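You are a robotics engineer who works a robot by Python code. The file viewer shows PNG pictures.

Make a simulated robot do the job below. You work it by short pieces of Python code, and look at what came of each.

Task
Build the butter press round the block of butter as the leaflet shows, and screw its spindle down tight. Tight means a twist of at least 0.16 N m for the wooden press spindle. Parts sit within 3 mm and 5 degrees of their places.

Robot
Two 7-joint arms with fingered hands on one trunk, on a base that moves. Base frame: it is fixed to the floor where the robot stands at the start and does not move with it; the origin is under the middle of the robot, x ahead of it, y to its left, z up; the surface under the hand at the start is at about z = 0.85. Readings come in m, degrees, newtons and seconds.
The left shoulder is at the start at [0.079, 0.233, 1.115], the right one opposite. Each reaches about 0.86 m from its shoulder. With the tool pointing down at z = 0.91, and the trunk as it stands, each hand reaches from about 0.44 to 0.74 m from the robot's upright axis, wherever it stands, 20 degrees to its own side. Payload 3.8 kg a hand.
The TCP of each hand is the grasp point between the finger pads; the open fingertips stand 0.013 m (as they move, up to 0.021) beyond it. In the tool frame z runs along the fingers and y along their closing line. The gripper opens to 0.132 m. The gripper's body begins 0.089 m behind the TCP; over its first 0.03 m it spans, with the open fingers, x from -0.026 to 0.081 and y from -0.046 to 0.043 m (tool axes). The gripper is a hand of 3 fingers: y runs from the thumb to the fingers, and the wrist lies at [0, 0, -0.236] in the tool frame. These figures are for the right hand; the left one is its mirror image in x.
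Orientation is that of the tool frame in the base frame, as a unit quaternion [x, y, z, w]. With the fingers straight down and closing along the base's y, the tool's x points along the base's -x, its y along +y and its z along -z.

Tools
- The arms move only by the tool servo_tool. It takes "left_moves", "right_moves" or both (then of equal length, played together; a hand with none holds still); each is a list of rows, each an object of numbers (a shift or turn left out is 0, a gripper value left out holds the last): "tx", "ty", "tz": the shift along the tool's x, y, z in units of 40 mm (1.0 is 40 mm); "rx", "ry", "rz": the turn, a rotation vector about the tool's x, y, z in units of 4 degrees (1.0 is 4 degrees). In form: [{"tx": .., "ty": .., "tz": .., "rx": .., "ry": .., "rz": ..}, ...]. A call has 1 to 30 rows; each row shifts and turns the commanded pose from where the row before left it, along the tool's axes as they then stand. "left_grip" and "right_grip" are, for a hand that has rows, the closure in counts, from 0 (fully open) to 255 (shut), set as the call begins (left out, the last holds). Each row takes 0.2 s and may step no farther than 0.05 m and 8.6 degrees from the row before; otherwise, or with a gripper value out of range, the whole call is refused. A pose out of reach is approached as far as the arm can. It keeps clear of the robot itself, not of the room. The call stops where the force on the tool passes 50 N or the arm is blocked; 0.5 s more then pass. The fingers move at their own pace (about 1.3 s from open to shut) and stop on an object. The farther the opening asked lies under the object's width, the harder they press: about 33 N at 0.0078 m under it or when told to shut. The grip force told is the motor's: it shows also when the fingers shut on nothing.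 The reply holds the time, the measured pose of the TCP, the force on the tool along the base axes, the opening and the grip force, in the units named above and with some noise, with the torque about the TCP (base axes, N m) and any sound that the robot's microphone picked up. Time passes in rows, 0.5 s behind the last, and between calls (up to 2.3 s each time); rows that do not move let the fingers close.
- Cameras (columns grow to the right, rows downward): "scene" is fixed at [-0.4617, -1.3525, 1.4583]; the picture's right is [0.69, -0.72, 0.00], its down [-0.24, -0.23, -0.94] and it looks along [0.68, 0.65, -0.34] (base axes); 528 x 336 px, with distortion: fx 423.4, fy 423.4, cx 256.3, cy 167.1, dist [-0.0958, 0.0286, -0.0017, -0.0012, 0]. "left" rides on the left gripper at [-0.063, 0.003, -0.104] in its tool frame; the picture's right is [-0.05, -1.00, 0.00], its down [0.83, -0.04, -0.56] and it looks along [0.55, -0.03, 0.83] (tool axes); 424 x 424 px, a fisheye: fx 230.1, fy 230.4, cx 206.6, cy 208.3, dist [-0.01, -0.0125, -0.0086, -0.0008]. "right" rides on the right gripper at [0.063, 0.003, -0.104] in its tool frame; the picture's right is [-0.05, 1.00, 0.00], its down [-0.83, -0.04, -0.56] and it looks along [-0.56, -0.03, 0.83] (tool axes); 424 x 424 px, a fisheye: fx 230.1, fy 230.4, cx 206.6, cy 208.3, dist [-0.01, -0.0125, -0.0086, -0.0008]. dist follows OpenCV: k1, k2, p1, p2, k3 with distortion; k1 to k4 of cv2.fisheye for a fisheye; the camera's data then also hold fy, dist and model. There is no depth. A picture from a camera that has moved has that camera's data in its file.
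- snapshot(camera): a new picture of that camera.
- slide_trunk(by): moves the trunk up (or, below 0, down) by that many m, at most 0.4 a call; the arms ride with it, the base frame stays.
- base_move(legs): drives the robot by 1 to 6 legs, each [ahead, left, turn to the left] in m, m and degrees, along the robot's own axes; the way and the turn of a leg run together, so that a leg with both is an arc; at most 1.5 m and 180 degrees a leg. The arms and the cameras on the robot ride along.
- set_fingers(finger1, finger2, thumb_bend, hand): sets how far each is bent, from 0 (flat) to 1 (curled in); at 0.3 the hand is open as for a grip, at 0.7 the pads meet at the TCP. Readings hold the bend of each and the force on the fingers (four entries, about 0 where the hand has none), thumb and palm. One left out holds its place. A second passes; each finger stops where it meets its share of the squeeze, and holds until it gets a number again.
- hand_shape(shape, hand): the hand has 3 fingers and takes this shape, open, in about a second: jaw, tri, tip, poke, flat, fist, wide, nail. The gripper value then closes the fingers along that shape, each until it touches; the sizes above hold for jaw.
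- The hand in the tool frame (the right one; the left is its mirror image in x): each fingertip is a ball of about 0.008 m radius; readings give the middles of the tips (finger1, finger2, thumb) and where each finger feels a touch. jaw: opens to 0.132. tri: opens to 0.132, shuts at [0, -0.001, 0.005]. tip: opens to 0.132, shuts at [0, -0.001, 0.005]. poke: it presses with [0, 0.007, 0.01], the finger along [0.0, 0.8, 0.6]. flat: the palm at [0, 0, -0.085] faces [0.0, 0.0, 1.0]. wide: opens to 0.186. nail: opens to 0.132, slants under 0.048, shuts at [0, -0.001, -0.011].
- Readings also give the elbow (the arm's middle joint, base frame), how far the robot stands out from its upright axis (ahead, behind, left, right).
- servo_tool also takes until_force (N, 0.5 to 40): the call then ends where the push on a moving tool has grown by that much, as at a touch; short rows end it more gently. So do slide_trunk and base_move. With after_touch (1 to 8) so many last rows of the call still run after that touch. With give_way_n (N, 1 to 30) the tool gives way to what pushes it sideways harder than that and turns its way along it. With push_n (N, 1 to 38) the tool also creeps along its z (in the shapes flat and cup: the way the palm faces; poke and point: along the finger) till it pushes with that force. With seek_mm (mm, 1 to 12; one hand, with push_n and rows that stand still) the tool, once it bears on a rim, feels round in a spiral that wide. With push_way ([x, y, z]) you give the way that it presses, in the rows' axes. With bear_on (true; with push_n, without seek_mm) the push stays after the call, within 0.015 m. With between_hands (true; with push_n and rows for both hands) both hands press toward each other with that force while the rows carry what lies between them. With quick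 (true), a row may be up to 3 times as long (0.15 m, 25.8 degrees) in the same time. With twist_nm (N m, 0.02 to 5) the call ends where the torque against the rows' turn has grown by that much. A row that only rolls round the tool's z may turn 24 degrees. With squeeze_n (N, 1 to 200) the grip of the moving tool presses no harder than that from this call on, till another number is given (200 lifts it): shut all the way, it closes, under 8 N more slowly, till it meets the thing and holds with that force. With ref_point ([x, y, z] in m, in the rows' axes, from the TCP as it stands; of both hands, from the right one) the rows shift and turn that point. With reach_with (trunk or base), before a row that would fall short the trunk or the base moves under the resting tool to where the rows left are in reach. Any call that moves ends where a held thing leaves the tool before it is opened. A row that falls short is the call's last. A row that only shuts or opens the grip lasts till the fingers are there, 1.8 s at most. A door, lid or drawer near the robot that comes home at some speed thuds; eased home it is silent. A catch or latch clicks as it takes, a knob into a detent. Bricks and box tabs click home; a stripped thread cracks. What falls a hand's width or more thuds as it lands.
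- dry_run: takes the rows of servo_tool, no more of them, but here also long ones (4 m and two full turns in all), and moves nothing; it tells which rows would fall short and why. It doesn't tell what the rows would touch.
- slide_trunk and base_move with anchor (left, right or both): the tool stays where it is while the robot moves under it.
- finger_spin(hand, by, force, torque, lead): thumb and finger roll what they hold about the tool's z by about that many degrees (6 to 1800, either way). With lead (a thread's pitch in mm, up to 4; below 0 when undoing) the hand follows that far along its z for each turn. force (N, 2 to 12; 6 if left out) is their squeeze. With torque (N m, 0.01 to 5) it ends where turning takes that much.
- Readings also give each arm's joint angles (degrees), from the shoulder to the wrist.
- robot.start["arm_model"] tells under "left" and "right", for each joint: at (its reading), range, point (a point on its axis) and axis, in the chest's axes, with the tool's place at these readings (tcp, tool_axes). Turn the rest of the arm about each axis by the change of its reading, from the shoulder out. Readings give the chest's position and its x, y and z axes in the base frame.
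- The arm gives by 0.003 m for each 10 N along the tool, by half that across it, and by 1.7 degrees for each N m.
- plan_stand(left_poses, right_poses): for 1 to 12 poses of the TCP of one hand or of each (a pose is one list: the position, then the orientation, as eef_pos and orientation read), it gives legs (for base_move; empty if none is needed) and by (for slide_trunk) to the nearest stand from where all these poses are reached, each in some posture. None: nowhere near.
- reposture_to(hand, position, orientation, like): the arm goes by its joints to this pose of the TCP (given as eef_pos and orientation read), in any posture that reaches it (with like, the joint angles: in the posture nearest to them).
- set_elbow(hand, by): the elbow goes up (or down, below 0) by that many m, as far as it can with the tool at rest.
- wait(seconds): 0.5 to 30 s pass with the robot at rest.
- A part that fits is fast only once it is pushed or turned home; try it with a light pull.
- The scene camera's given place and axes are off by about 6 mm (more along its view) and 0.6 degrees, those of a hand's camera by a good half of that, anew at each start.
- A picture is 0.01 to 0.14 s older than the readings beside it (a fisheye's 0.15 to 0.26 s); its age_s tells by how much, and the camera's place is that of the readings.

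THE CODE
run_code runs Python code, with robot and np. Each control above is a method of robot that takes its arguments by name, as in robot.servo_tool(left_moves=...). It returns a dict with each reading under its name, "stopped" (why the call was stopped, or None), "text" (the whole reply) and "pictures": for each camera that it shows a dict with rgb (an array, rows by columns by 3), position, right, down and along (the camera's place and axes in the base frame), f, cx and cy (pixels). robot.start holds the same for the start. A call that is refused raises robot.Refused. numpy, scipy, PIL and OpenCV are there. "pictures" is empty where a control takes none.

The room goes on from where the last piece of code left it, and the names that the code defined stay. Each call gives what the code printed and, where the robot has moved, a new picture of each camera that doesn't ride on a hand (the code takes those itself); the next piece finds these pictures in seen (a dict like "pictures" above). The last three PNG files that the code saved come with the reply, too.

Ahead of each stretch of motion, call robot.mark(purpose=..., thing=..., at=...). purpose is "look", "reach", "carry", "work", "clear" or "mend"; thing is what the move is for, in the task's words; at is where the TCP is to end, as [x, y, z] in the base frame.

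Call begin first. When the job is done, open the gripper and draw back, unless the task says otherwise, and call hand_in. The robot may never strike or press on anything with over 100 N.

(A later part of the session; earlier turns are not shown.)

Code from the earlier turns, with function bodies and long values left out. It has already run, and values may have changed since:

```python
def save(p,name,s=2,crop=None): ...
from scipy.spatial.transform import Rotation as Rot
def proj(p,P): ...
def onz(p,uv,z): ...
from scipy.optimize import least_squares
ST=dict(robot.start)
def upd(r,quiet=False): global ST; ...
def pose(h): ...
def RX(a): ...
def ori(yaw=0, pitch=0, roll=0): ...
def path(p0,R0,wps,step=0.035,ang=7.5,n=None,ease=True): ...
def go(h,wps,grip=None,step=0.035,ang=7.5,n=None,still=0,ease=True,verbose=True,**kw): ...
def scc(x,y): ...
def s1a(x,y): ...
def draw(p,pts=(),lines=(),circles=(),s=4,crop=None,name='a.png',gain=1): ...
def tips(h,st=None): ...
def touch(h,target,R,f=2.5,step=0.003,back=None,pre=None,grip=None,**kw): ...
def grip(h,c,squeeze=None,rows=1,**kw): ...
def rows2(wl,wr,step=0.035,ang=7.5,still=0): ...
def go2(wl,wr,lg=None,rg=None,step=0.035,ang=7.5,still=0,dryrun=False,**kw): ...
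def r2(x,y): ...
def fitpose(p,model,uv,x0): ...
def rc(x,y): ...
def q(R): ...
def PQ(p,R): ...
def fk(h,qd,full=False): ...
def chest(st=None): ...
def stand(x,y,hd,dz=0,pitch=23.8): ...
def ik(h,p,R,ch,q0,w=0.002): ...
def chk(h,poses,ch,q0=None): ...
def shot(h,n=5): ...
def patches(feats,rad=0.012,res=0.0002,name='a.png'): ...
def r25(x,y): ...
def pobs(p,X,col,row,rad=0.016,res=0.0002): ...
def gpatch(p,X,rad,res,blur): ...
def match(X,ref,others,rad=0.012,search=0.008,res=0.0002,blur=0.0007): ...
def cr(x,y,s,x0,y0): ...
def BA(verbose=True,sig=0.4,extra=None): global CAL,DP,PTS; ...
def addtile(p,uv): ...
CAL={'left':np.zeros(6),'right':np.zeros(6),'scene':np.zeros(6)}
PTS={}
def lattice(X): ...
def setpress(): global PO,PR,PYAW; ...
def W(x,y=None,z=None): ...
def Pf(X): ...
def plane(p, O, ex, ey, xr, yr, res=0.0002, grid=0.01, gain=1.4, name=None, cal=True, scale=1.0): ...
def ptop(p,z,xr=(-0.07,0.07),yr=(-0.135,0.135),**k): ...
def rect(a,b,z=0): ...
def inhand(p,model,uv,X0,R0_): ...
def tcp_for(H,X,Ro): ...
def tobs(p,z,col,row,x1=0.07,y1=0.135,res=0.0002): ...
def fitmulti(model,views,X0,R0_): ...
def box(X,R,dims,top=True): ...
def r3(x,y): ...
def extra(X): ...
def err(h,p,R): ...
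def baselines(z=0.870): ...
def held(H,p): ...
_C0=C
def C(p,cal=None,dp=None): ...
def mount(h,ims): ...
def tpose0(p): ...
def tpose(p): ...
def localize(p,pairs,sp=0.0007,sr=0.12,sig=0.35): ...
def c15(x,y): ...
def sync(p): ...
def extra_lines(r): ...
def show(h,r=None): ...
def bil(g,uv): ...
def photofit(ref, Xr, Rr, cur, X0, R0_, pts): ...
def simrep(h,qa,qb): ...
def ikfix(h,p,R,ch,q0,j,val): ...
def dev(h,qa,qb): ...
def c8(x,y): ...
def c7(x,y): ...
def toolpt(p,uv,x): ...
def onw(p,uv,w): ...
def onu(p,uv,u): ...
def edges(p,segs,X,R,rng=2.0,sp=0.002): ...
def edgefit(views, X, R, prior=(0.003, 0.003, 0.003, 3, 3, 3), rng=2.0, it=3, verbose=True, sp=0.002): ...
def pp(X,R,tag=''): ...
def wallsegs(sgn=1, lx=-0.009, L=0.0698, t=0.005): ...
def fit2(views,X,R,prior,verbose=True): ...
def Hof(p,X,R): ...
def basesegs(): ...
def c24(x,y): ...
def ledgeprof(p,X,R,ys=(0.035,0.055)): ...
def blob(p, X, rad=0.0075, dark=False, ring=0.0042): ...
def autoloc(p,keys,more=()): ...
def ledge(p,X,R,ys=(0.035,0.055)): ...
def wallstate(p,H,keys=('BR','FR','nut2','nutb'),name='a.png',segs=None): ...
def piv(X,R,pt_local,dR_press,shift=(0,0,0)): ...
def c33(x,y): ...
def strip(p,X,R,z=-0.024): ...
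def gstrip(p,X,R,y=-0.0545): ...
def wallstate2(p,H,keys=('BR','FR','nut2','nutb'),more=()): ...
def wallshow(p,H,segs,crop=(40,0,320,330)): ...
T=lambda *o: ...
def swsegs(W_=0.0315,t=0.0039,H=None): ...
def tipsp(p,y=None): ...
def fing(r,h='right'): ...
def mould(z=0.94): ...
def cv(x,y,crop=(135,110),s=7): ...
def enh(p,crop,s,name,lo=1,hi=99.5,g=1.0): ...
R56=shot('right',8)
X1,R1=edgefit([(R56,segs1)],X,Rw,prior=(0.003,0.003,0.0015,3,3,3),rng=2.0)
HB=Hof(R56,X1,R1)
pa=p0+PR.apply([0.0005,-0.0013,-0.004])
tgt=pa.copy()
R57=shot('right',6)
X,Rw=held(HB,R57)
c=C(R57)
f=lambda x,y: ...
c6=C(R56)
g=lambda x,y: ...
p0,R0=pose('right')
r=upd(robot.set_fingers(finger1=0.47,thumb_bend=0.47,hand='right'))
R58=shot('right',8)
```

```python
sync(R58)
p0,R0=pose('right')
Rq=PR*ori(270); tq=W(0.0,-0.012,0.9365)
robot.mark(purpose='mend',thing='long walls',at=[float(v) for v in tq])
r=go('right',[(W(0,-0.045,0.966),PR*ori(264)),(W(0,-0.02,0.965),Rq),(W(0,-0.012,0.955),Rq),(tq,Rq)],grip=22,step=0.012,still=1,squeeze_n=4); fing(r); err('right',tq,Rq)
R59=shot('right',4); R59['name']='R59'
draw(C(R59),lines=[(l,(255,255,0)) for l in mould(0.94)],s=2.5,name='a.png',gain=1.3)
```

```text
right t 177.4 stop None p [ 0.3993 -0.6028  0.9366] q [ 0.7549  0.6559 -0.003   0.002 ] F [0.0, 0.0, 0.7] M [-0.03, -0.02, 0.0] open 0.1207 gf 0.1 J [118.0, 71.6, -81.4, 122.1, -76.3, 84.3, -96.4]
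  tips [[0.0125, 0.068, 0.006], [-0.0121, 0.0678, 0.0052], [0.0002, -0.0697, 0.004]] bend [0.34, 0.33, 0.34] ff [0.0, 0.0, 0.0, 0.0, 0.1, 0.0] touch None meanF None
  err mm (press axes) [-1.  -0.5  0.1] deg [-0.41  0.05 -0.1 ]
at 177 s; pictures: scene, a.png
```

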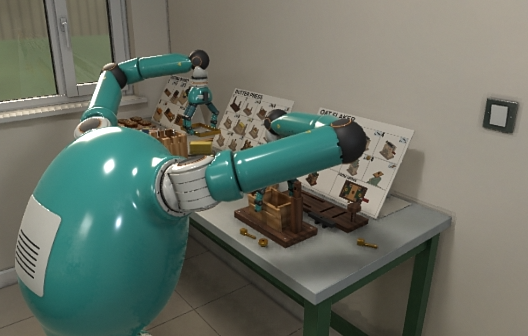

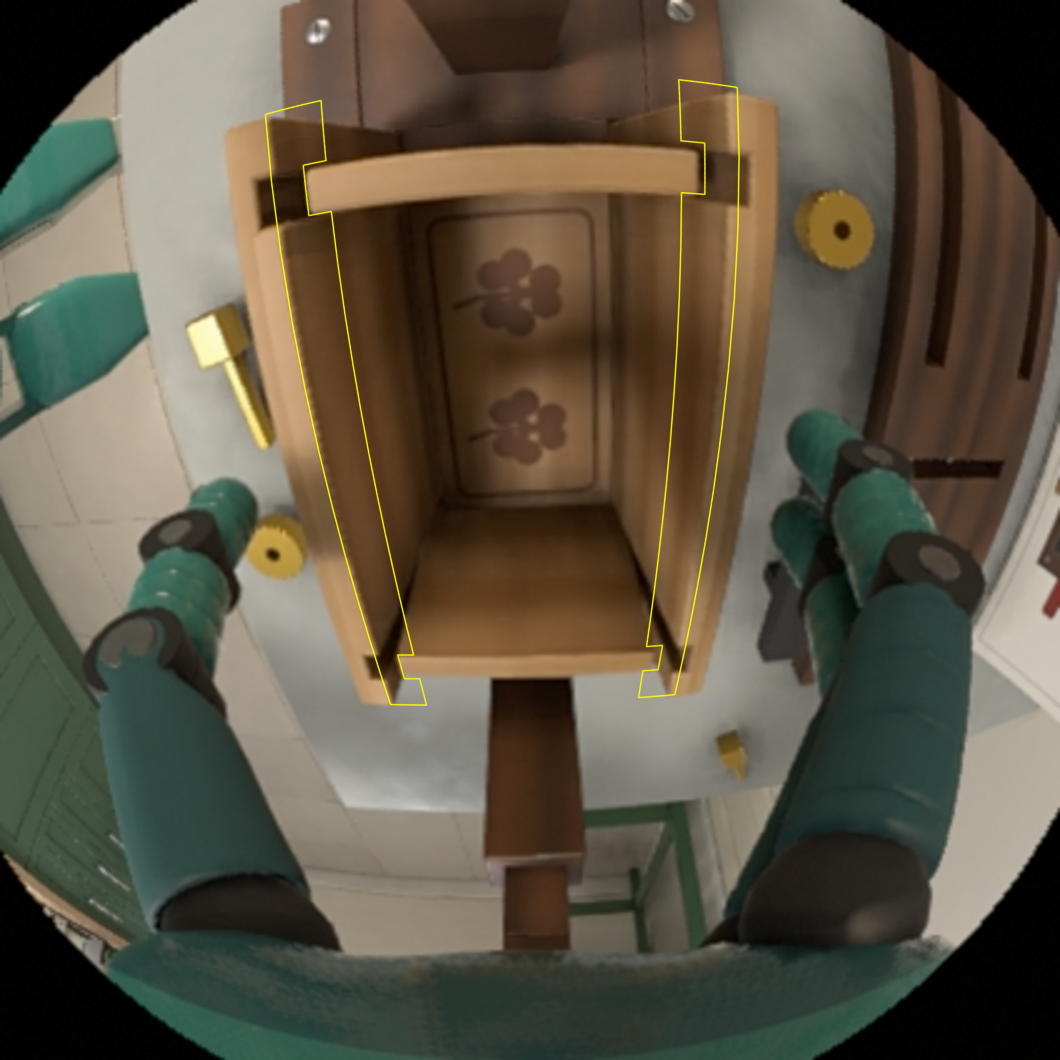

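```python
r=grip('right',118,squeeze=4); fing(r)
R60=shot('right',8); R60['name']='R60'
autoloc(R60,['FL','BL','nut2','nutb'])
draw(C(R60),lines=[(l,(255,255,0)) for l in mould(0.94)],s=3.5,crop=(70,0,350,300),name='a.png',gain=1.3)
```

```text
right t 179.5 stop None p [ 0.3993 -0.6026  0.9366] q [ 0.7549  0.6559 -0.003   0.002 ] F [-0.2, -0.3, -0.7] M [-0.01, 0.0, -0.01] open 0.074 gf 0.0 J [118.0, 71.5, -81.4, 122.1, -76.3, 84.3, -96.4]
  tips [[0.0129, 0.0455, 0.005], [-0.0122, 0.0448, 0.0044], [0.0001, -0.0458, 0.0037]] ff [0.9, 0.6, 0.0, 0.0, 1.6, 0.0]
  tips [[0.0129, 0.0455, 0.005], [-0.0122, 0.0448, 0.0044], [0.0001, -0.0458, 0.0037]] bend [0.48, 0.48, 0.48] ff [0.9, 0.6, 0.0, 0.0, 1.6, 0.0] touch [[0.012, 0.0388, 0.0052], [-0.0124, 0.0383, 0.0052], [-0.0003, -0.0377, 0.0033]] meanF [0.22, -0.03, 0.0]
localize [-0.4  -0.64  0.  ] [ 0.11 -0.1   0.37] res [-0.2  0.8  0.6  0.6  0.4 -0.5 -8.4 -3.2]
at 180 s; pictures: scene, a.png
```

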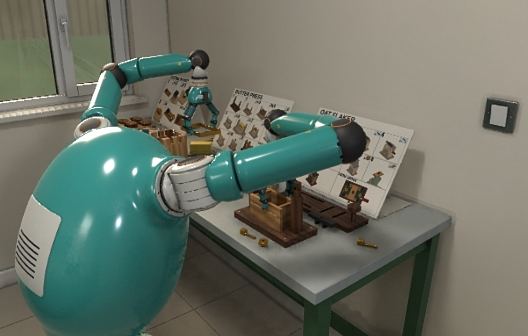

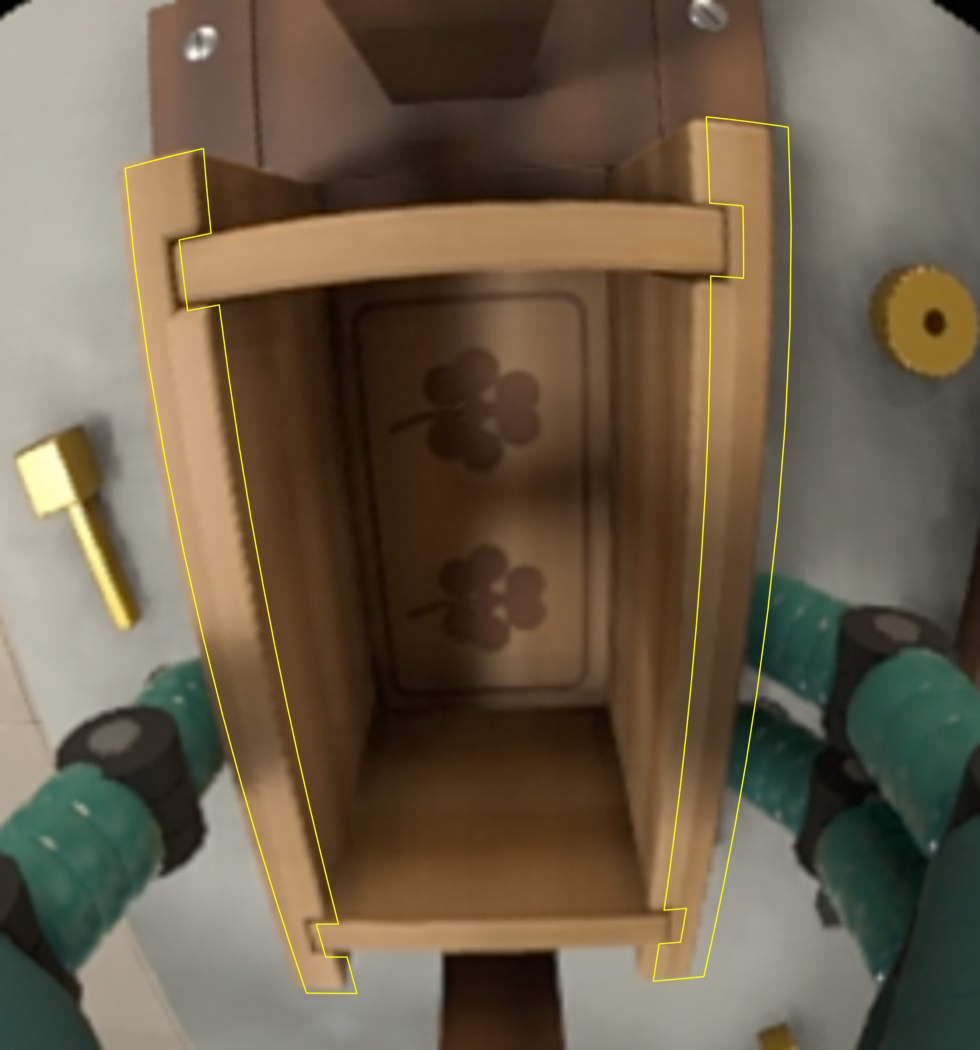

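```python
print(pose('left')); print({k:v for k,v in ST.items() if 'chest' in k or 'base' in k or 'joint' in k or 'elbow' in k or 'stand' in k})
```

```text
(array([ 0.4567, -0.1937,  1.0709]), Rotation.from_matrix(array([[-0.1341, -0.991 , -0.0055],
                            [-0.991 ,  0.134 ,  0.0032],
                            [-0.0024,  0.0058, -1.    ]])))
{'left_joint angles': [135.6, 80.3, -88.1, 101.4, -64.0, 98.0, 42.9], 'left_elbow': [0.2522, 0.0135, 1.2571], 'right_joint angles': [118.0, 71.5, -81.4, 122.1, -76.3, 84.3, -96.4], 'right_elbow': [0.2971, -0.8815, 1.1983], 'stands out': [0.55, 0.28, 0.532, 0.506], 'chest position': [0.0152, -0.4435, 1.1033], 'chest axes': [[0.9166, -0.0021, -0.3997], [0.0023, 1.0, 0.0], [0.3997, -0.0009, 0.9166]], "left joints allow a turn about the tool's z of": [220.0, -130.0], "right joints allow a turn about the tool's z of": [270.0, -70.0]}
at 180 s; pictures: none, as the robot has not moved
```

```python
ch=chest()
def trace(h,wps,ch=None,every=3,q0=None,**k):
    ch=ch or chest(); p0,R0=pose(h); qq=np.array(q0 if q0 is not None else ST[h+'_joint angles'])
    P=path(p0,R0,wps,**k)
    for i,(p,R) in enumerate(P):
        s=ik(h,p,R,ch,qq); qq=s[0]
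        if i%every==0 or i==len(P)-1: print(i,np.round(p,3),np.round(qq),'err %.4f %.1f margin %.0f'%s[1:4],'elbow',np.round(s[4],2))
wr=[(W(0,-0.012,0.97),PR*ori(270)),(W(0,-0.02,1.02),PR*ori(262)),(W(0.0,-0.06,1.05),PR*ori(220)),(W(0.0,-0.14,1.05),PR*ori(150)),(W(0.0,-0.19,1.02),PR*ori(95))]
trace('right',wr)
Rl=PR*ori(90)
wl=[(W(0.0,0.2,1.075),Rl),(W(0.0,0.011,1.06),Rl),(W(0.0,0.011,0.93),Rl)]
trace('left',wl)
for n in ['L5','L6','L7']: print(n, n in globals())
```

```text
0 [ 0.4   -0.602  0.954] [126.  72. -88. 121. -73.  82. -98.] err 0.0000 0.0 margin 23 elbow [ 0.29 -0.88  1.22]
3 [ 0.398 -0.617  1.03 ] [136.  76. -88. 117. -63.  89. -88.] err 0.0000 0.0 margin 26 elbow [ 0.27 -0.88  1.26]
6 [ 0.395 -0.638  1.048] [138.  79. -88. 117. -61.  92. -69.] err 0.0000 0.0 margin 23 elbow [ 0.25 -0.9   1.26]
9 [ 0.392 -0.661  1.05 ] [138.  83. -88. 118. -61.  93. -49.] err 0.0000 0.0 margin 22 elbow [ 0.23 -0.91  1.26]
12 [ 0.389 -0.687  1.05 ] [137.  88. -88. 118. -62.  94. -30.] err 0.0000 0.0 margin 21 elbow [ 0.22 -0.93  1.25]
15 [ 0.385 -0.713  1.05 ] [136.  92. -88. 119. -63.  96. -12.] err 0.0000 0.0 margin 19 elbow [ 0.2  -0.94  1.24]
18 [ 0.382 -0.736  1.049] [136.  96. -88. 119. -63.  97.   7.] err 0.0000 0.0 margin 18 elbow [ 0.18 -0.95  1.24]
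21 [ 0.379 -0.757  1.039] [133.  99. -87. 119. -65.  97.  26.] err 0.0000 0.0 margin 18 elbow [ 0.17 -0.96  1.23]
24 [ 0.376 -0.776  1.023] [129. 102. -86. 120. -67.  95.  45.] err 0.0000 0.0 margin 20 elbow [ 0.15 -0.97  1.22]
25 [ 0.376 -0.779  1.02 ] [128. 103. -85. 121. -67.  95.  49.] err 0.0000 0.0 margin 20 elbow [ 0.15 -0.97  1.22]
0 [ 0.454 -0.211  1.072] [140.  78. -94. 102. -62.  95.  44.] err 0.0000 0.0 margin 20 elbow [0.25 0.   1.27]
3 [ 0.44  -0.314  1.075] [141.  65. -90. 102. -59.  92.  57.] err 0.0000 0.0 margin 23 elbow [ 0.29 -0.06  1.28]
6 [ 0.426 -0.418  1.075] [142.  50. -87.  96. -58.  91.  67.] err 0.0000 0.0 margin 24 elbow [ 0.32 -0.14  1.29]
9 [ 0.412 -0.521  1.07 ] [144.  33. -85.  83. -58.  90.  72.] err 0.0000 0.0 margin 25 elbow [ 0.34 -0.23  1.29]
12 [ 0.403 -0.58   1.017] [140.  22. -85.  78. -62.  86.  76.] err 0.0000 0.0 margin 29 elbow [ 0.34 -0.29  1.26]
15 [ 0.403 -0.58   0.93 ] [132.  20. -88.  82. -70.  80.  79.] err 0.0000 0.0 margin 35 elbow [ 0.36 -0.29  1.21]
L5 True
L6 True
L7 True
at 180 s; pictures: none, as the robot has not moved
```

```python
L8=shot('left',8); L8['name']='L8'
save(L8,'a.png',s=2.5)
print(ST['left_fingertips'],ST['left_opening'] if 'left_opening' in ST else '', [k for k in ST if k.startswith('left')])
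print(CAL)
```

```text
[[-0.0116, 0.0448, 0.0049], [0.0115, 0.0452, 0.0051], [0.0003, -0.0502, 0.0038]] 0.0754 ['left_eef_pos', 'left_orientation', 'left_ft_force', 'left_moment', 'left_opening', 'left_grasp_force', 'left_shape', 'left_bend', 'left_finger forces', 'left_fingertips', 'left_joint angles', 'left_elbow', "left joints allow a turn about the tool's z of", 'left_mean force', 'left_touch']
{'left': array([-0.001 ,  0.0019, -0.0025, -0.0017, -0.0034, -0.0004]), 'right': array([-0.0005, -0.0034,  0.004 ,  0.0003,  0.0048, -0.003 ]), 'scene': array([-0.0005, -0.0025,  0.0018, -0.011 , -0.0002, -0.003 ])}
at 180 s; pictures: a.png
```

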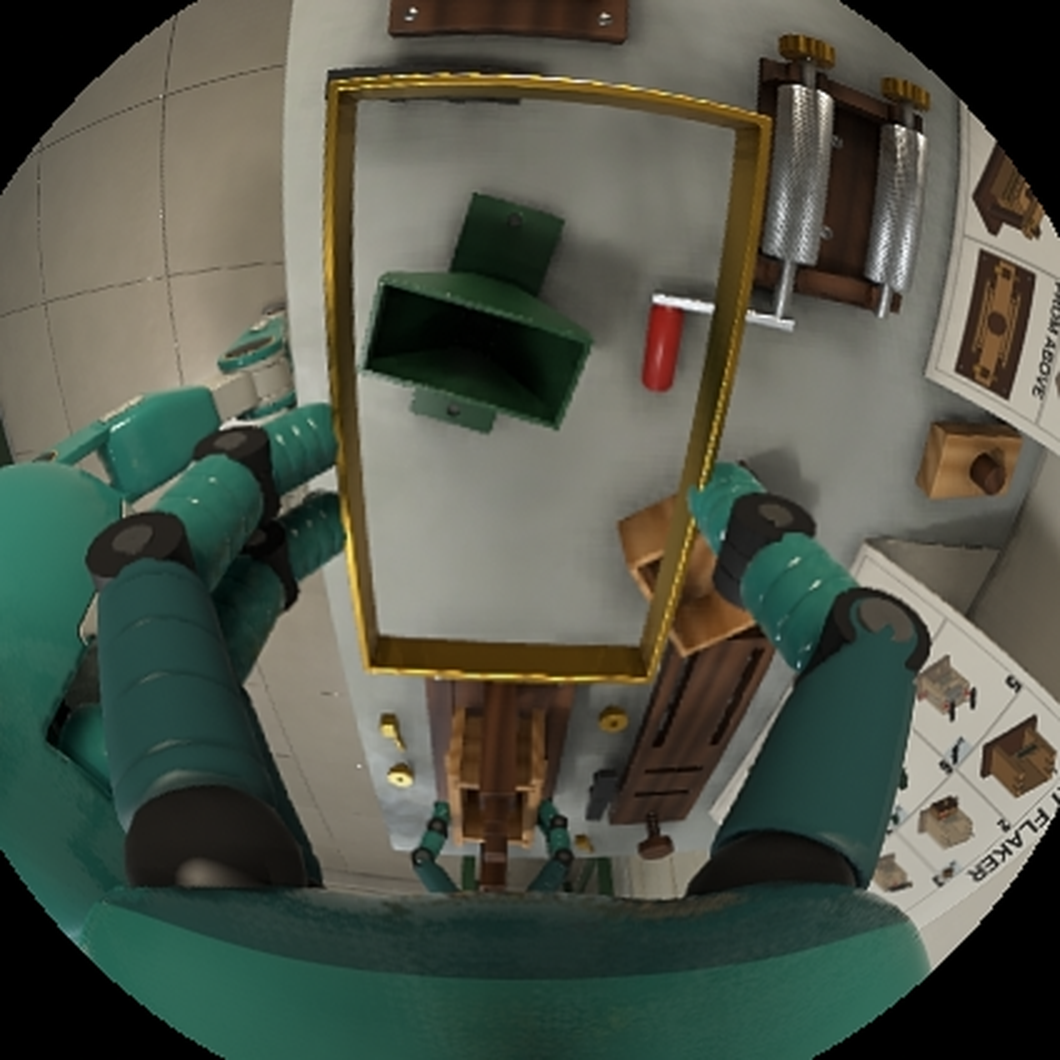

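```python
print(ST['left_touch'])
tp,tR=tpose(L8)
Xh=tp+tR.apply([-0.011,-0.0025,0.0]); Rh=tR*Rot.from_matrix(np.array([[0,-1,0],[-1,0,0],[0,0,-1]]).T*1.0)
print(np.round(Rh.as_euler('xyz',degrees=True),1))
def hoopl(X,R,a=0.082,b=0.145,t=0.002,h=0.014):
    T=lambda P:R.apply(np.vstack([P,P[:1]]))+X
    return [(T(rect(a,b)),(0,255,255)),(T(rect(a-2*t,b-2*t)),(0,255,255)),(T(rect(a-2*t,b-2*t,-h)),(255,0,255))]
draw(C(L8),lines=hoopl(Xh,Rh),s=4,crop=(100,15,340,290),name='a.png',gain=1.2)
enh(L8,(120,20,200,60),12,'b.png'); enh(L8,(135,240,275,285),7,'c.png')
```

```text
[[-0.0106, 0.0388, 0.0053], [0.012, 0.0393, 0.0055], [0.0006, -0.0442, 0.0034]]
[ 0.1  0.4 -7.7]
at 180 s; pictures: a.png, b.png, c.png
```

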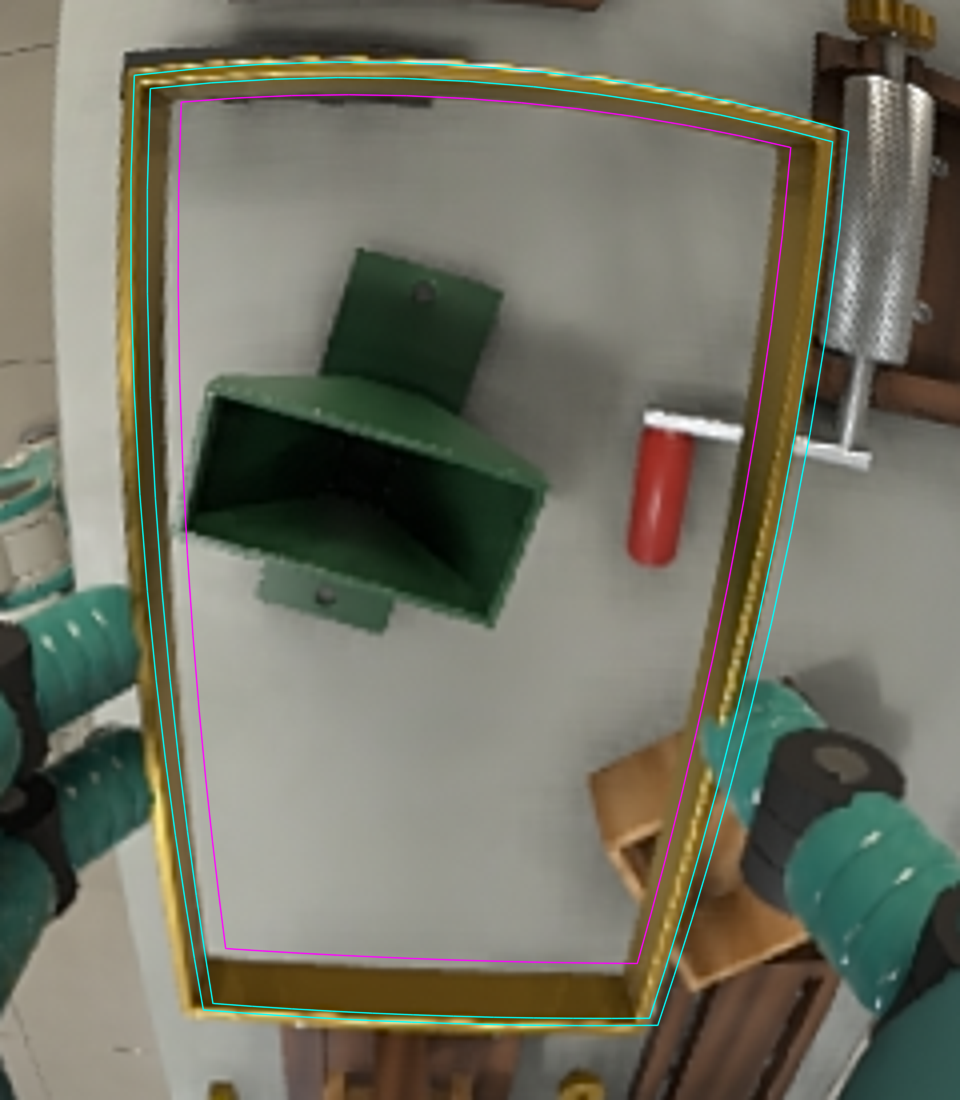

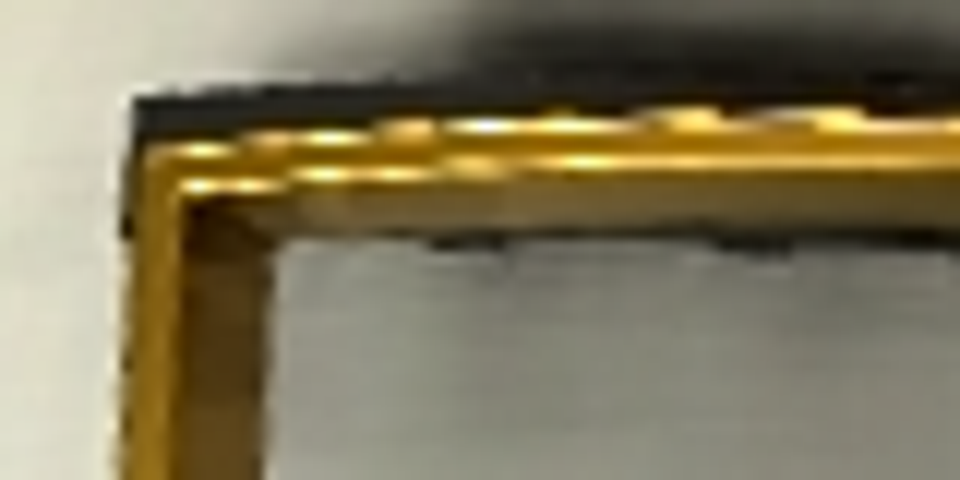

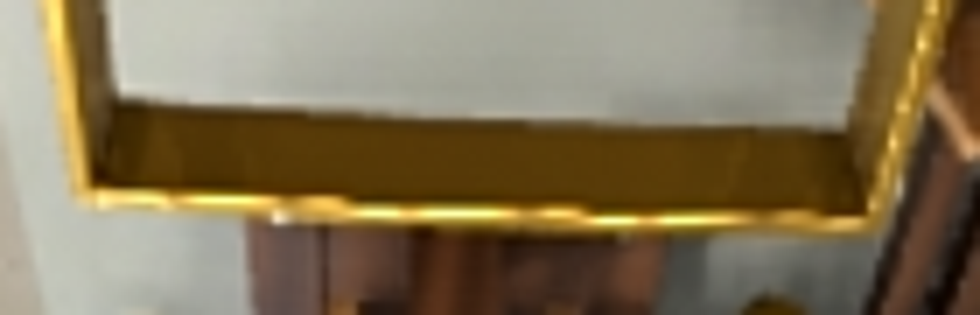

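```python
def hoopsegs(a,b,h=0.014,t=0.002,top=True):
    S=[((-a/2+0.004,s*b/2,-h),(a/2-0.004,s*b/2,-h)) for s in (1,-1)]+[((s*a/2,-b/2+0.004,-h),(s*a/2,b/2-0.004,-h)) for s in (1,-1)]
    if top:
        A,B=a+2*t,b+2*t
        S+=[((-A/2+0.004,s*B/2,0),(A/2-0.004,s*B/2,0)) for s in (1,-1)]+[((s*A/2,y0,0),(s*A/2,y1,0)) for s in (1,-1) for y0,y1 in((0.015,0.068),(-0.068,-0.04))]
    return S
Xh0=Xh+Rh.apply([-0.002,-0.001,0])
for a,b,h in[(0.078,0.141,0.014),(0.078,0.141,0.012),(0.078,0.142,0.012),(0.077,0.141,0.012)]:
    X1,R1=edgefit([(L8,hoopsegs(a,b,h))],Xh0,Rh,prior=(0.003,0.003,0.003,2,2,2),rng=2.5,sp=0.004)
    print(a,b,h,np.round(Hof(L8,X1,R1)[0]*1e3,1),np.round((Rh.inv()*R1).as_euler('xyz',degrees=True),2))
X1,R1=edgefit([(L8,hoopsegs(0.078,0.141,0.012))],Xh0,Rh,prior=(0.003,0.003,0.003,2,2,2),rng=2.5,sp=0.004)
draw(C(L8),lines=hoopl(X1,R1,h=0.012),s=4,crop=(100,15,340,290),name='a.png',gain=1.2)
```

```text
edge res {0: (13, 0.22), 1: (18, -0.28), 2: (31, -0.12), 3: (34, -0.04), 4: (14, -0.5), 5: (15, 0.64), 6: (14, 0.03), 7: (7, 0.53), 8: (14, 0.1)}
0.078 0.141 0.014 [-11.1  -0.3  -0.8] [-1.04  0.45 -0.74]
  edge res {0: (14, -0.08), 1: (18, -0.71), 2: (29, 0.32), 3: (34, -0.1), 4: (11, 0.05), 5: (19, 0.58), 6: (14, -0.73), 7: (5, 0.19), 8: (12, 0.87), 9: (8, -1.04)}
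0.078 0.141 0.012 [-10.8  -0.5   0.7] [-0.22  0.89 -0.6 ]
  edge res {0: (16, -0.22), 1: (18, -0.49), 2: (30, 0.23), 3: (34, 0.03), 4: (12, 0.09), 5: (19, 0.75), 6: (14, -0.72), 7: (5, -0.01), 8: (12, 0.83), 9: (8, -0.83)}
0.078 0.142 0.012 [-10.3  -0.5   1. ] [ 0.14  0.87 -0.61]
  edge res {0: (15, -0.18), 1: (18, -0.37), 2: (30, 0.11), 3: (34, 0.18), 4: (11, 0.04), 5: (17, 0.99), 6: (14, -0.67), 7: (5, -0.38), 8: (13, 0.71), 9: (8, -0.67)}
0.077 0.141 0.012 [-10.5  -0.4  -0.3] [ 0.44  0.74 -0.57]
  edge res {0: (14, -0.08), 1: (18, -0.71), 2: (29, 0.32), 3: (34, -0.1), 4: (11, 0.05), 5: (19, 0.58), 6: (14, -0.73), 7: (5, 0.19), 8: (12, 0.87), 9: (8, -1.04)}
at 180 s; pictures: a.png
```

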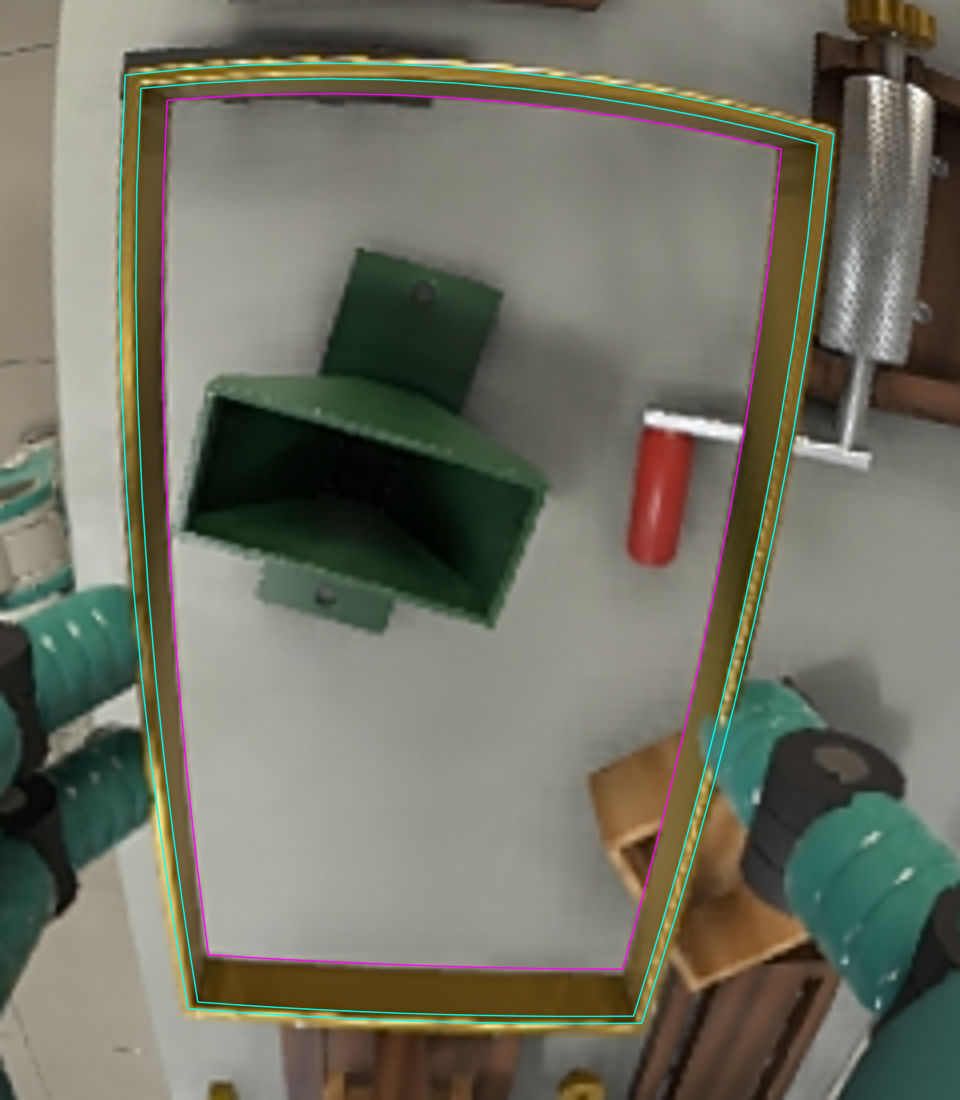

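```python
Hh=Hof(L8,X1,R1)
def go2(wl,wr,lg=None,rg=None,step=0.035,ang=7.5,still=0,lead=0,dryrun=False,**kw):
    a,b=rows2(wl,wr,step,ang,still)
    a=[{'tx':0.0}]*lead+a; b=[{'tx':0.0}]*lead+b
    if dryrun:
        r=robot.dry_run(left_moves=a[:30],right_moves=b[:30]); print(len(a),r['text']); return r
    while a:
        args=dict(left_moves=a[:30],right_moves=b[:30]); a=a[30:]; b=b[30:]
        if lg is not None: args['left_grip']=int(lg)
        if rg is not None: args['right_grip']=int(rg)
        r=upd(robot.servo_tool(**args,**kw))
        if r['stopped']: break
    show('left',r);show('right',r)
    return r
tl,Rl=tcp_for(Hh,W(0,0.0005,0.967),PR); print(Pf(tl),(PR.inv()*Rl).as_euler('zyx',degrees=True))
wl=[(W(-0.003,0.25,1.072),Rl),(W(0.0,0.06,1.065),Rl),(tl+[0,0,0.075],Rl),(tl+[0,0,0.04],Rl),(tl,Rl)]
wr=[(W(0,-0.012,0.975),PR*ori(270)),(W(0.012,-0.025,1.025),PR*ori(258)),(W(0.05,-0.085,1.05),PR*ori(215)),(W(0.09,-0.14,1.045),PR*ori(165)),(W(0.10,-0.16,1.03),PR*ori(128))]
a,b=rows2(wl,wr,0.035,7.5,0); N=len(a)
PL=path(*pose('left'),wl,n=N); PRr=path(*pose('right'),wr,n=N)
for i in range(0,N,2): print(i,np.round(Pf(PL[i][0]),3),np.round(Pf(PRr[i][0]),3))
trace('right',wr,every=6)
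go2(wl,wr,lead=2,dryrun=True)
```

```text
[-0.0004 -0.0103  0.9677] [  89.3968    0.8855 -179.7779]
0 [-0.001  0.389  1.071] [-0.001 -0.012  0.953]
2 [-0.002  0.342  1.072] [ 0.009 -0.021  1.018]
4 [-0.003  0.295  1.072] [ 0.023 -0.04   1.037]
6 [-0.003  0.248  1.072] [ 0.035 -0.061  1.046]
8 [-0.003  0.201  1.072] [ 0.048 -0.081  1.05 ]
10 [-0.002  0.155  1.07 ] [ 0.06  -0.099  1.05 ]
12 [-0.001  0.108  1.068] [ 0.074 -0.117  1.048]
14 [-0.     0.061  1.065] [ 0.085 -0.132  1.047]
16 [-0.     0.015  1.057] [ 0.092 -0.143  1.044]
18 [-0.    -0.01   1.026] [ 0.097 -0.152  1.039]
20 [-0.    -0.01   0.979] [ 0.1   -0.159  1.032]
0 [ 0.4   -0.602  0.953] [125.  72. -88. 122. -73.  82. -98.] err 0.0000 0.0 margin 22 elbow [ 0.29 -0.88  1.22]
6 [ 0.429 -0.656  1.046] [137.  79. -91. 110. -63.  92. -76.] err 0.0000 0.0 margin 23 elbow [ 0.25 -0.9   1.26]
12 [ 0.459 -0.716  1.048] [137.  83. -95. 103. -65.  94. -45.] err 0.0000 0.0 margin 21 elbow [ 0.24 -0.91  1.25]
18 [ 0.477 -0.755  1.039] [135.  85. -97.  98. -67.  93.  -9.] err 0.0000 0.0 margin 22 elbow [ 0.23 -0.92  1.25]
21 [ 0.479 -0.763  1.03 ] [134.  86. -96.  98. -68.  93.   8.] err 0.0000 0.0 margin 22 elbow [ 0.23 -0.92  1.24]
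24 every row is in reach
left fingertips at the last pose, as now bent (base frame): [[0.356, -0.583, 0.962], [0.353, -0.607, 0.962], [0.449, -0.607, 0.964]]
right fingertips at the last pose, as now bent (base frame): [[0.446, -0.797, 1.024], [0.434, -0.776, 1.024], [0.518, -0.741, 1.025]]
at 180 s; pictures: scene
```

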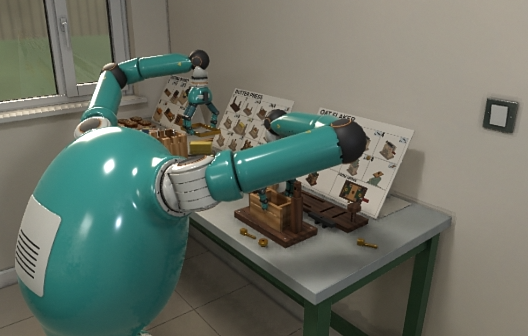

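```python
robot.mark(purpose='carry',thing='brass hoop',at=[float(v) for v in tl+[0,0,-0.04]])
r=go2(wl,wr,rg=50,lead=2,still=4); err('left',tl,Rl)
L9=shot('left',8); L9['name']='L9'; R61=shot('right',8); R61['name']='R61'
X,Rw=held(Hh,L9); pp(X,Rw,'hoop')
draw(C(L9),lines=[(l,(255,255,0)) for l in mould(0.94)]+hoopl(X,Rw,h=0.012),s=2.5,name='a.png',gain=1.2)
draw(C(R61),lines=[(l,(255,255,0)) for l in mould(0.94)]+hoopl(X,Rw,h=0.012),s=2.5,name='b.png',gain=1.2)
```

```text
left t 186.1 stop None p [ 0.4006 -0.6016  0.9688] q [-0.6612  0.7502 -0.004   0.005 ] F [-0.4, -0.7, -1.5] M [-0.02, 0.03, -0.02] open 0.0754 gf 18.2 J [139.3, 17.8, -89.6, 76.8, -63.5, 80.6, 77.6]
right t 186.1 stop None p [ 0.4812 -0.7623  1.0291] q [ 0.8671 -0.4981 -0.001  -0.003 ] F [0.7, -0.1, 0.5] M [0.05, 0.03, 0.01] open 0.1071 gf 0.0 J [130.5, 86.1, -91.3, 97.4, -68.6, 94.3, 8.0]
  err mm (press axes) [ 0.6 -0.8  1.1] deg [-0.09  0.16  0.11]
hoop press mm [ -0.41   0.28 968.46] deg [-0.13  0.24  0.08]
at 186 s; pictures: scene, a.png, b.png
```

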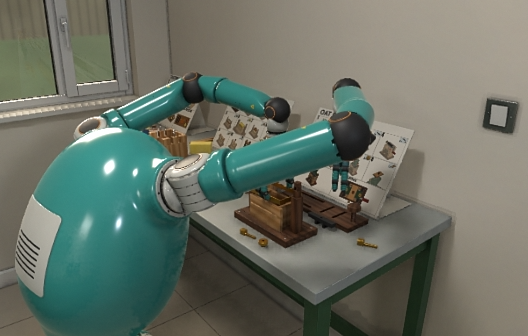

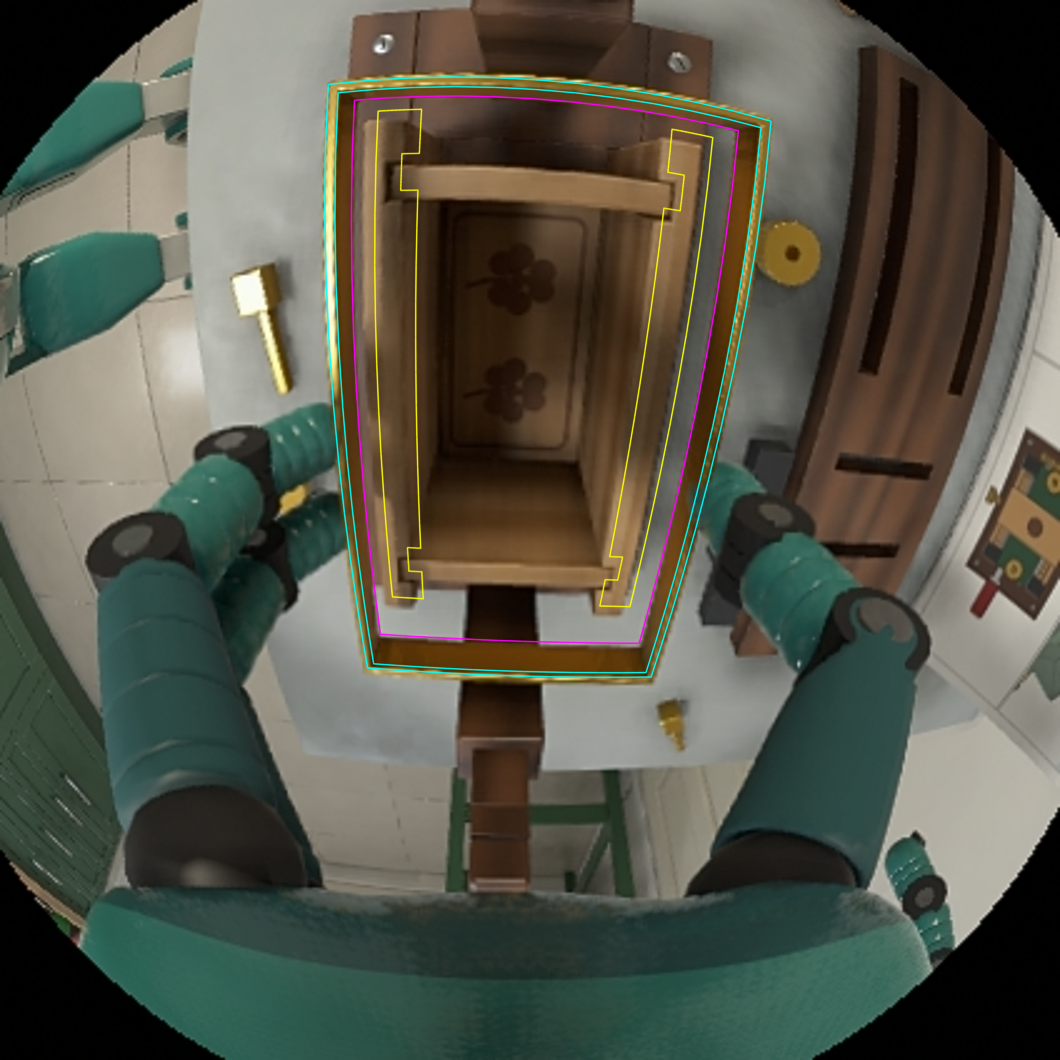

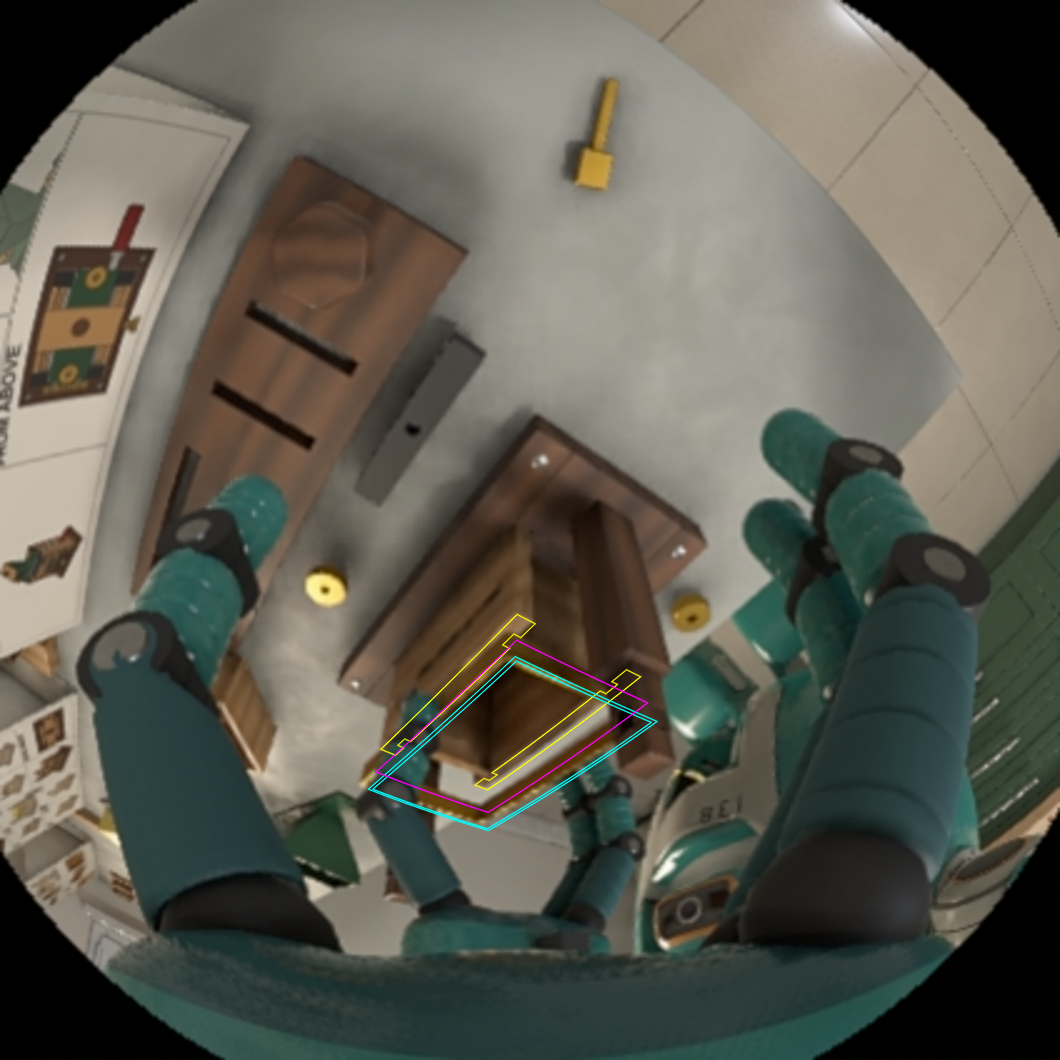

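```python
autoloc(R61,['BR','FR','BL','nut2','nutb','bar'])
obsL=[(k,blob(L9,PTS[k],dark=k.startswith('nut'),ring=0.0026 if k.startswith('nut') else 0.0042)) for k in ['FL','BL','nut2']]
for k,uv in obsL: print(k,np.round(uv,1),np.round(proj(C(L9),PTS[k]),1))
save(L9,'a.png',s=6,crop=(125,5,325,115)); save(L9,'b.png',s=7,crop=(135,195,285,285))
draw(C(R61),lines=[(l,(255,255,0)) for l in mould(0.94)]+hoopl(X,Rw,h=0.012),s=7,crop=(135,225,275,345),name='c.png',gain=1.4)
```

```text
localize [0.23 1.19 0.74] [-0.08  0.13  0.  ] res [-0.2  0.4 -0.1  0.5  0.8 -0.6  0.   0.2  0.1 -0.1 -0.  -0.2]
FL [152.5  17.3] [157.5  15.4]
BL [271.2  24.6] [274.7  24.1]
nut2 [316.6 101.1] [319.1  99.1]
at 186 s; pictures: a.png, b.png, c.png
```

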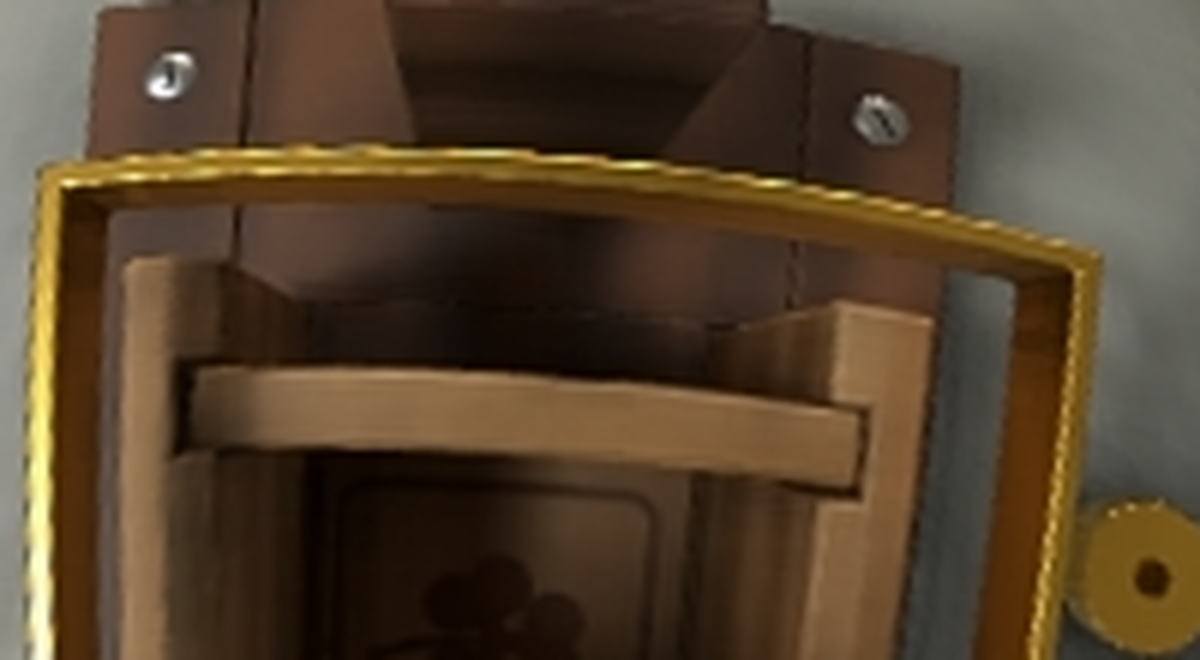

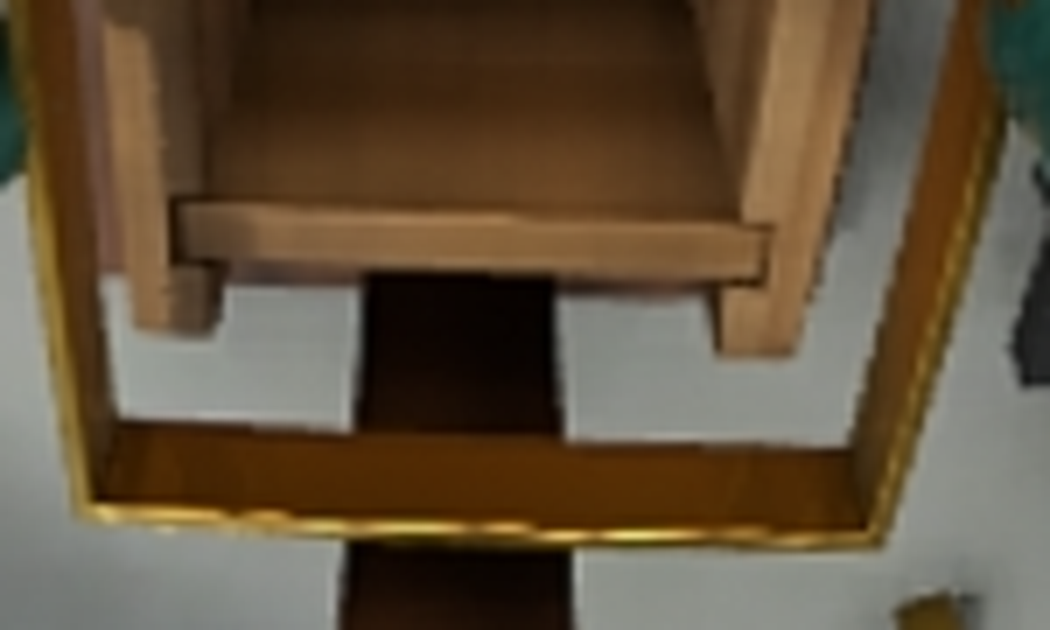

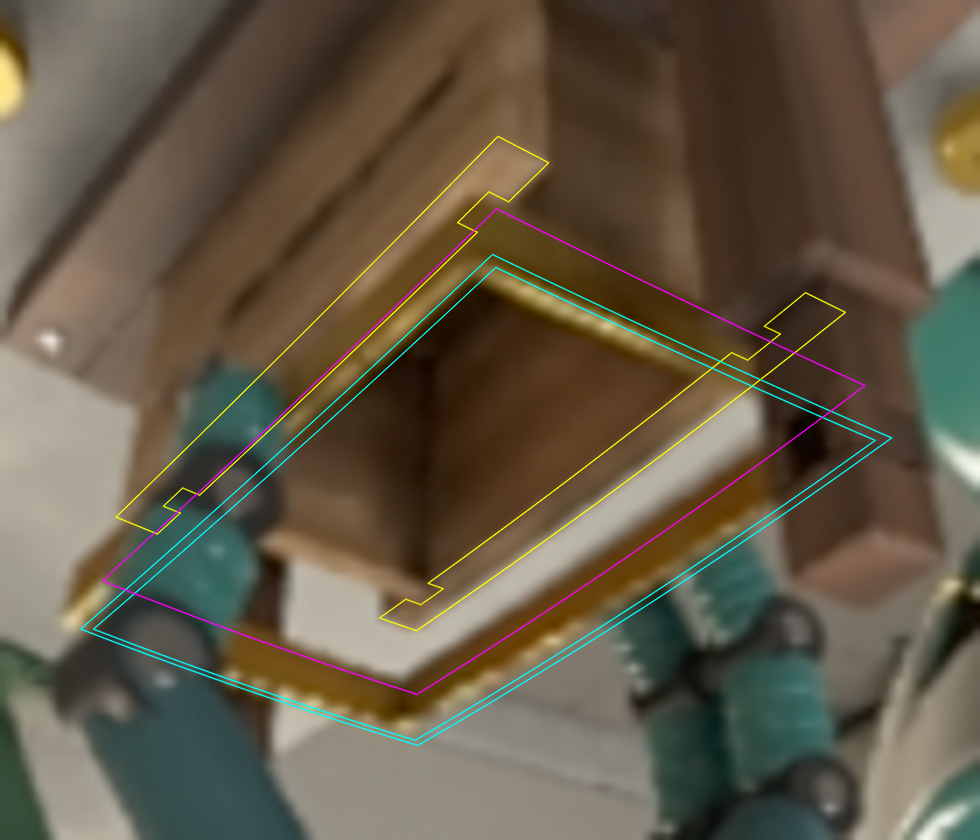

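```python
fa=lambda x,y: cr(x,y,6,125,5); fb=lambda x,y: cr(x,y,7,135,195)
mc={'fl':fa(124,260),'bl':fa(934,319),'fr':fb(133,329),'br':fb(797,358)}
# first pass: fixed points + weak use of the mould corners
pairs=[(PTS[k],uv) for k,uv in obsL]
def loc2(p,pairs,sigs,sp=0.003,sr=0.4):
    X=np.array([a for a,b in pairs]); uv=np.array([b for a,b in pairs]); s=np.r_[[sp]*3,[np.radians(sr)]*3]; sg=np.repeat(sigs,2)
    f=lambda d:np.r_[(proj(_C0(p,None,d),X)-uv).ravel()/sg,d/s]
    o=least_squares(f,np.zeros(6),x_scale=0.001); p['dp']=o.x
    print('loc',np.round(o.x[:3]*1e3,2),np.round(np.degrees(o.x[3:]),2),'res',np.round(o.fun[:-6]*sg,1))
M={'fl':W(-0.0383,0.0703,0.94),'bl':W(0.0383,0.0703,0.94),'fr':W(-0.0383,-0.0697,0.94),'br':W(0.0383,-0.0697,0.94)}
loc2(L9,pairs+[(M[k],mc[k]) for k in mc],[0.3]*3+[1.0]*4)
for k in mc: print(k,np.round(Pf(onz(C(L9),mc[k],0.94))*1e3,1))
X,Rw=held(Hh,L9); pp(X,Rw,'hoop by Hh')
sR=[((-0.039,-0.05,-0.012),(-0.039,0.065,-0.012)),((-0.03,0.0705,-0.012),(0.0,0.0705,-0.012))]
X2,R2=edgefit([(L9,hoopsegs(0.078,0.141,0.012,top=False)),(R61,sR)],X,Rw,prior=(0.003,0.003,0.003,1,1,1),rng=2.5,sp=0.004); pp(X2,R2,'hoop 2 views')
draw(C(L9),lines=[(l,(255,255,0)) for l in mould(0.94)]+hoopl(X2,R2,h=0.012),s=4,crop=(100,15,340,290),name='a.png',gain=1.2)
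draw(C(R61),lines=[(l,(255,255,0)) for l in mould(0.94)]+hoopl(X2,R2,h=0.012),s=7,crop=(135,225,275,345),name='c.png',gain=1.4)
```

```text
loc [ 2.45 -3.87  0.41] [-0.22  0.18  0.28] res [ 0.1  0.1  0.2  0.4 -0.1 -0.4 -1.1 -0.2  0.3 -1.  -0.6  0.6 -0.4 -0. ]
fl [-37.7  70.1 940. ]
bl [ 38.2  69.7 940. ]
fr [-37.7 -69.  940. ]
br [ 38.6 -69.7 940. ]
hoop by Hh press mm [  2.34   3.06 966.21] deg [-0.32 -0.08 -0.06]
  edge res {0: (17, 0.03), 1: (18, -0.11), 2: (34, 0.03), 3: (34, 0.02)}
  edge res {0: (28, -0.22), 1: (8, 0.25)}
hoop 2 views press mm [  2.16   3.42 965.8 ] deg [-1.56 -0.82 -0.1 ]
at 186 s; pictures: a.png, c.png
```

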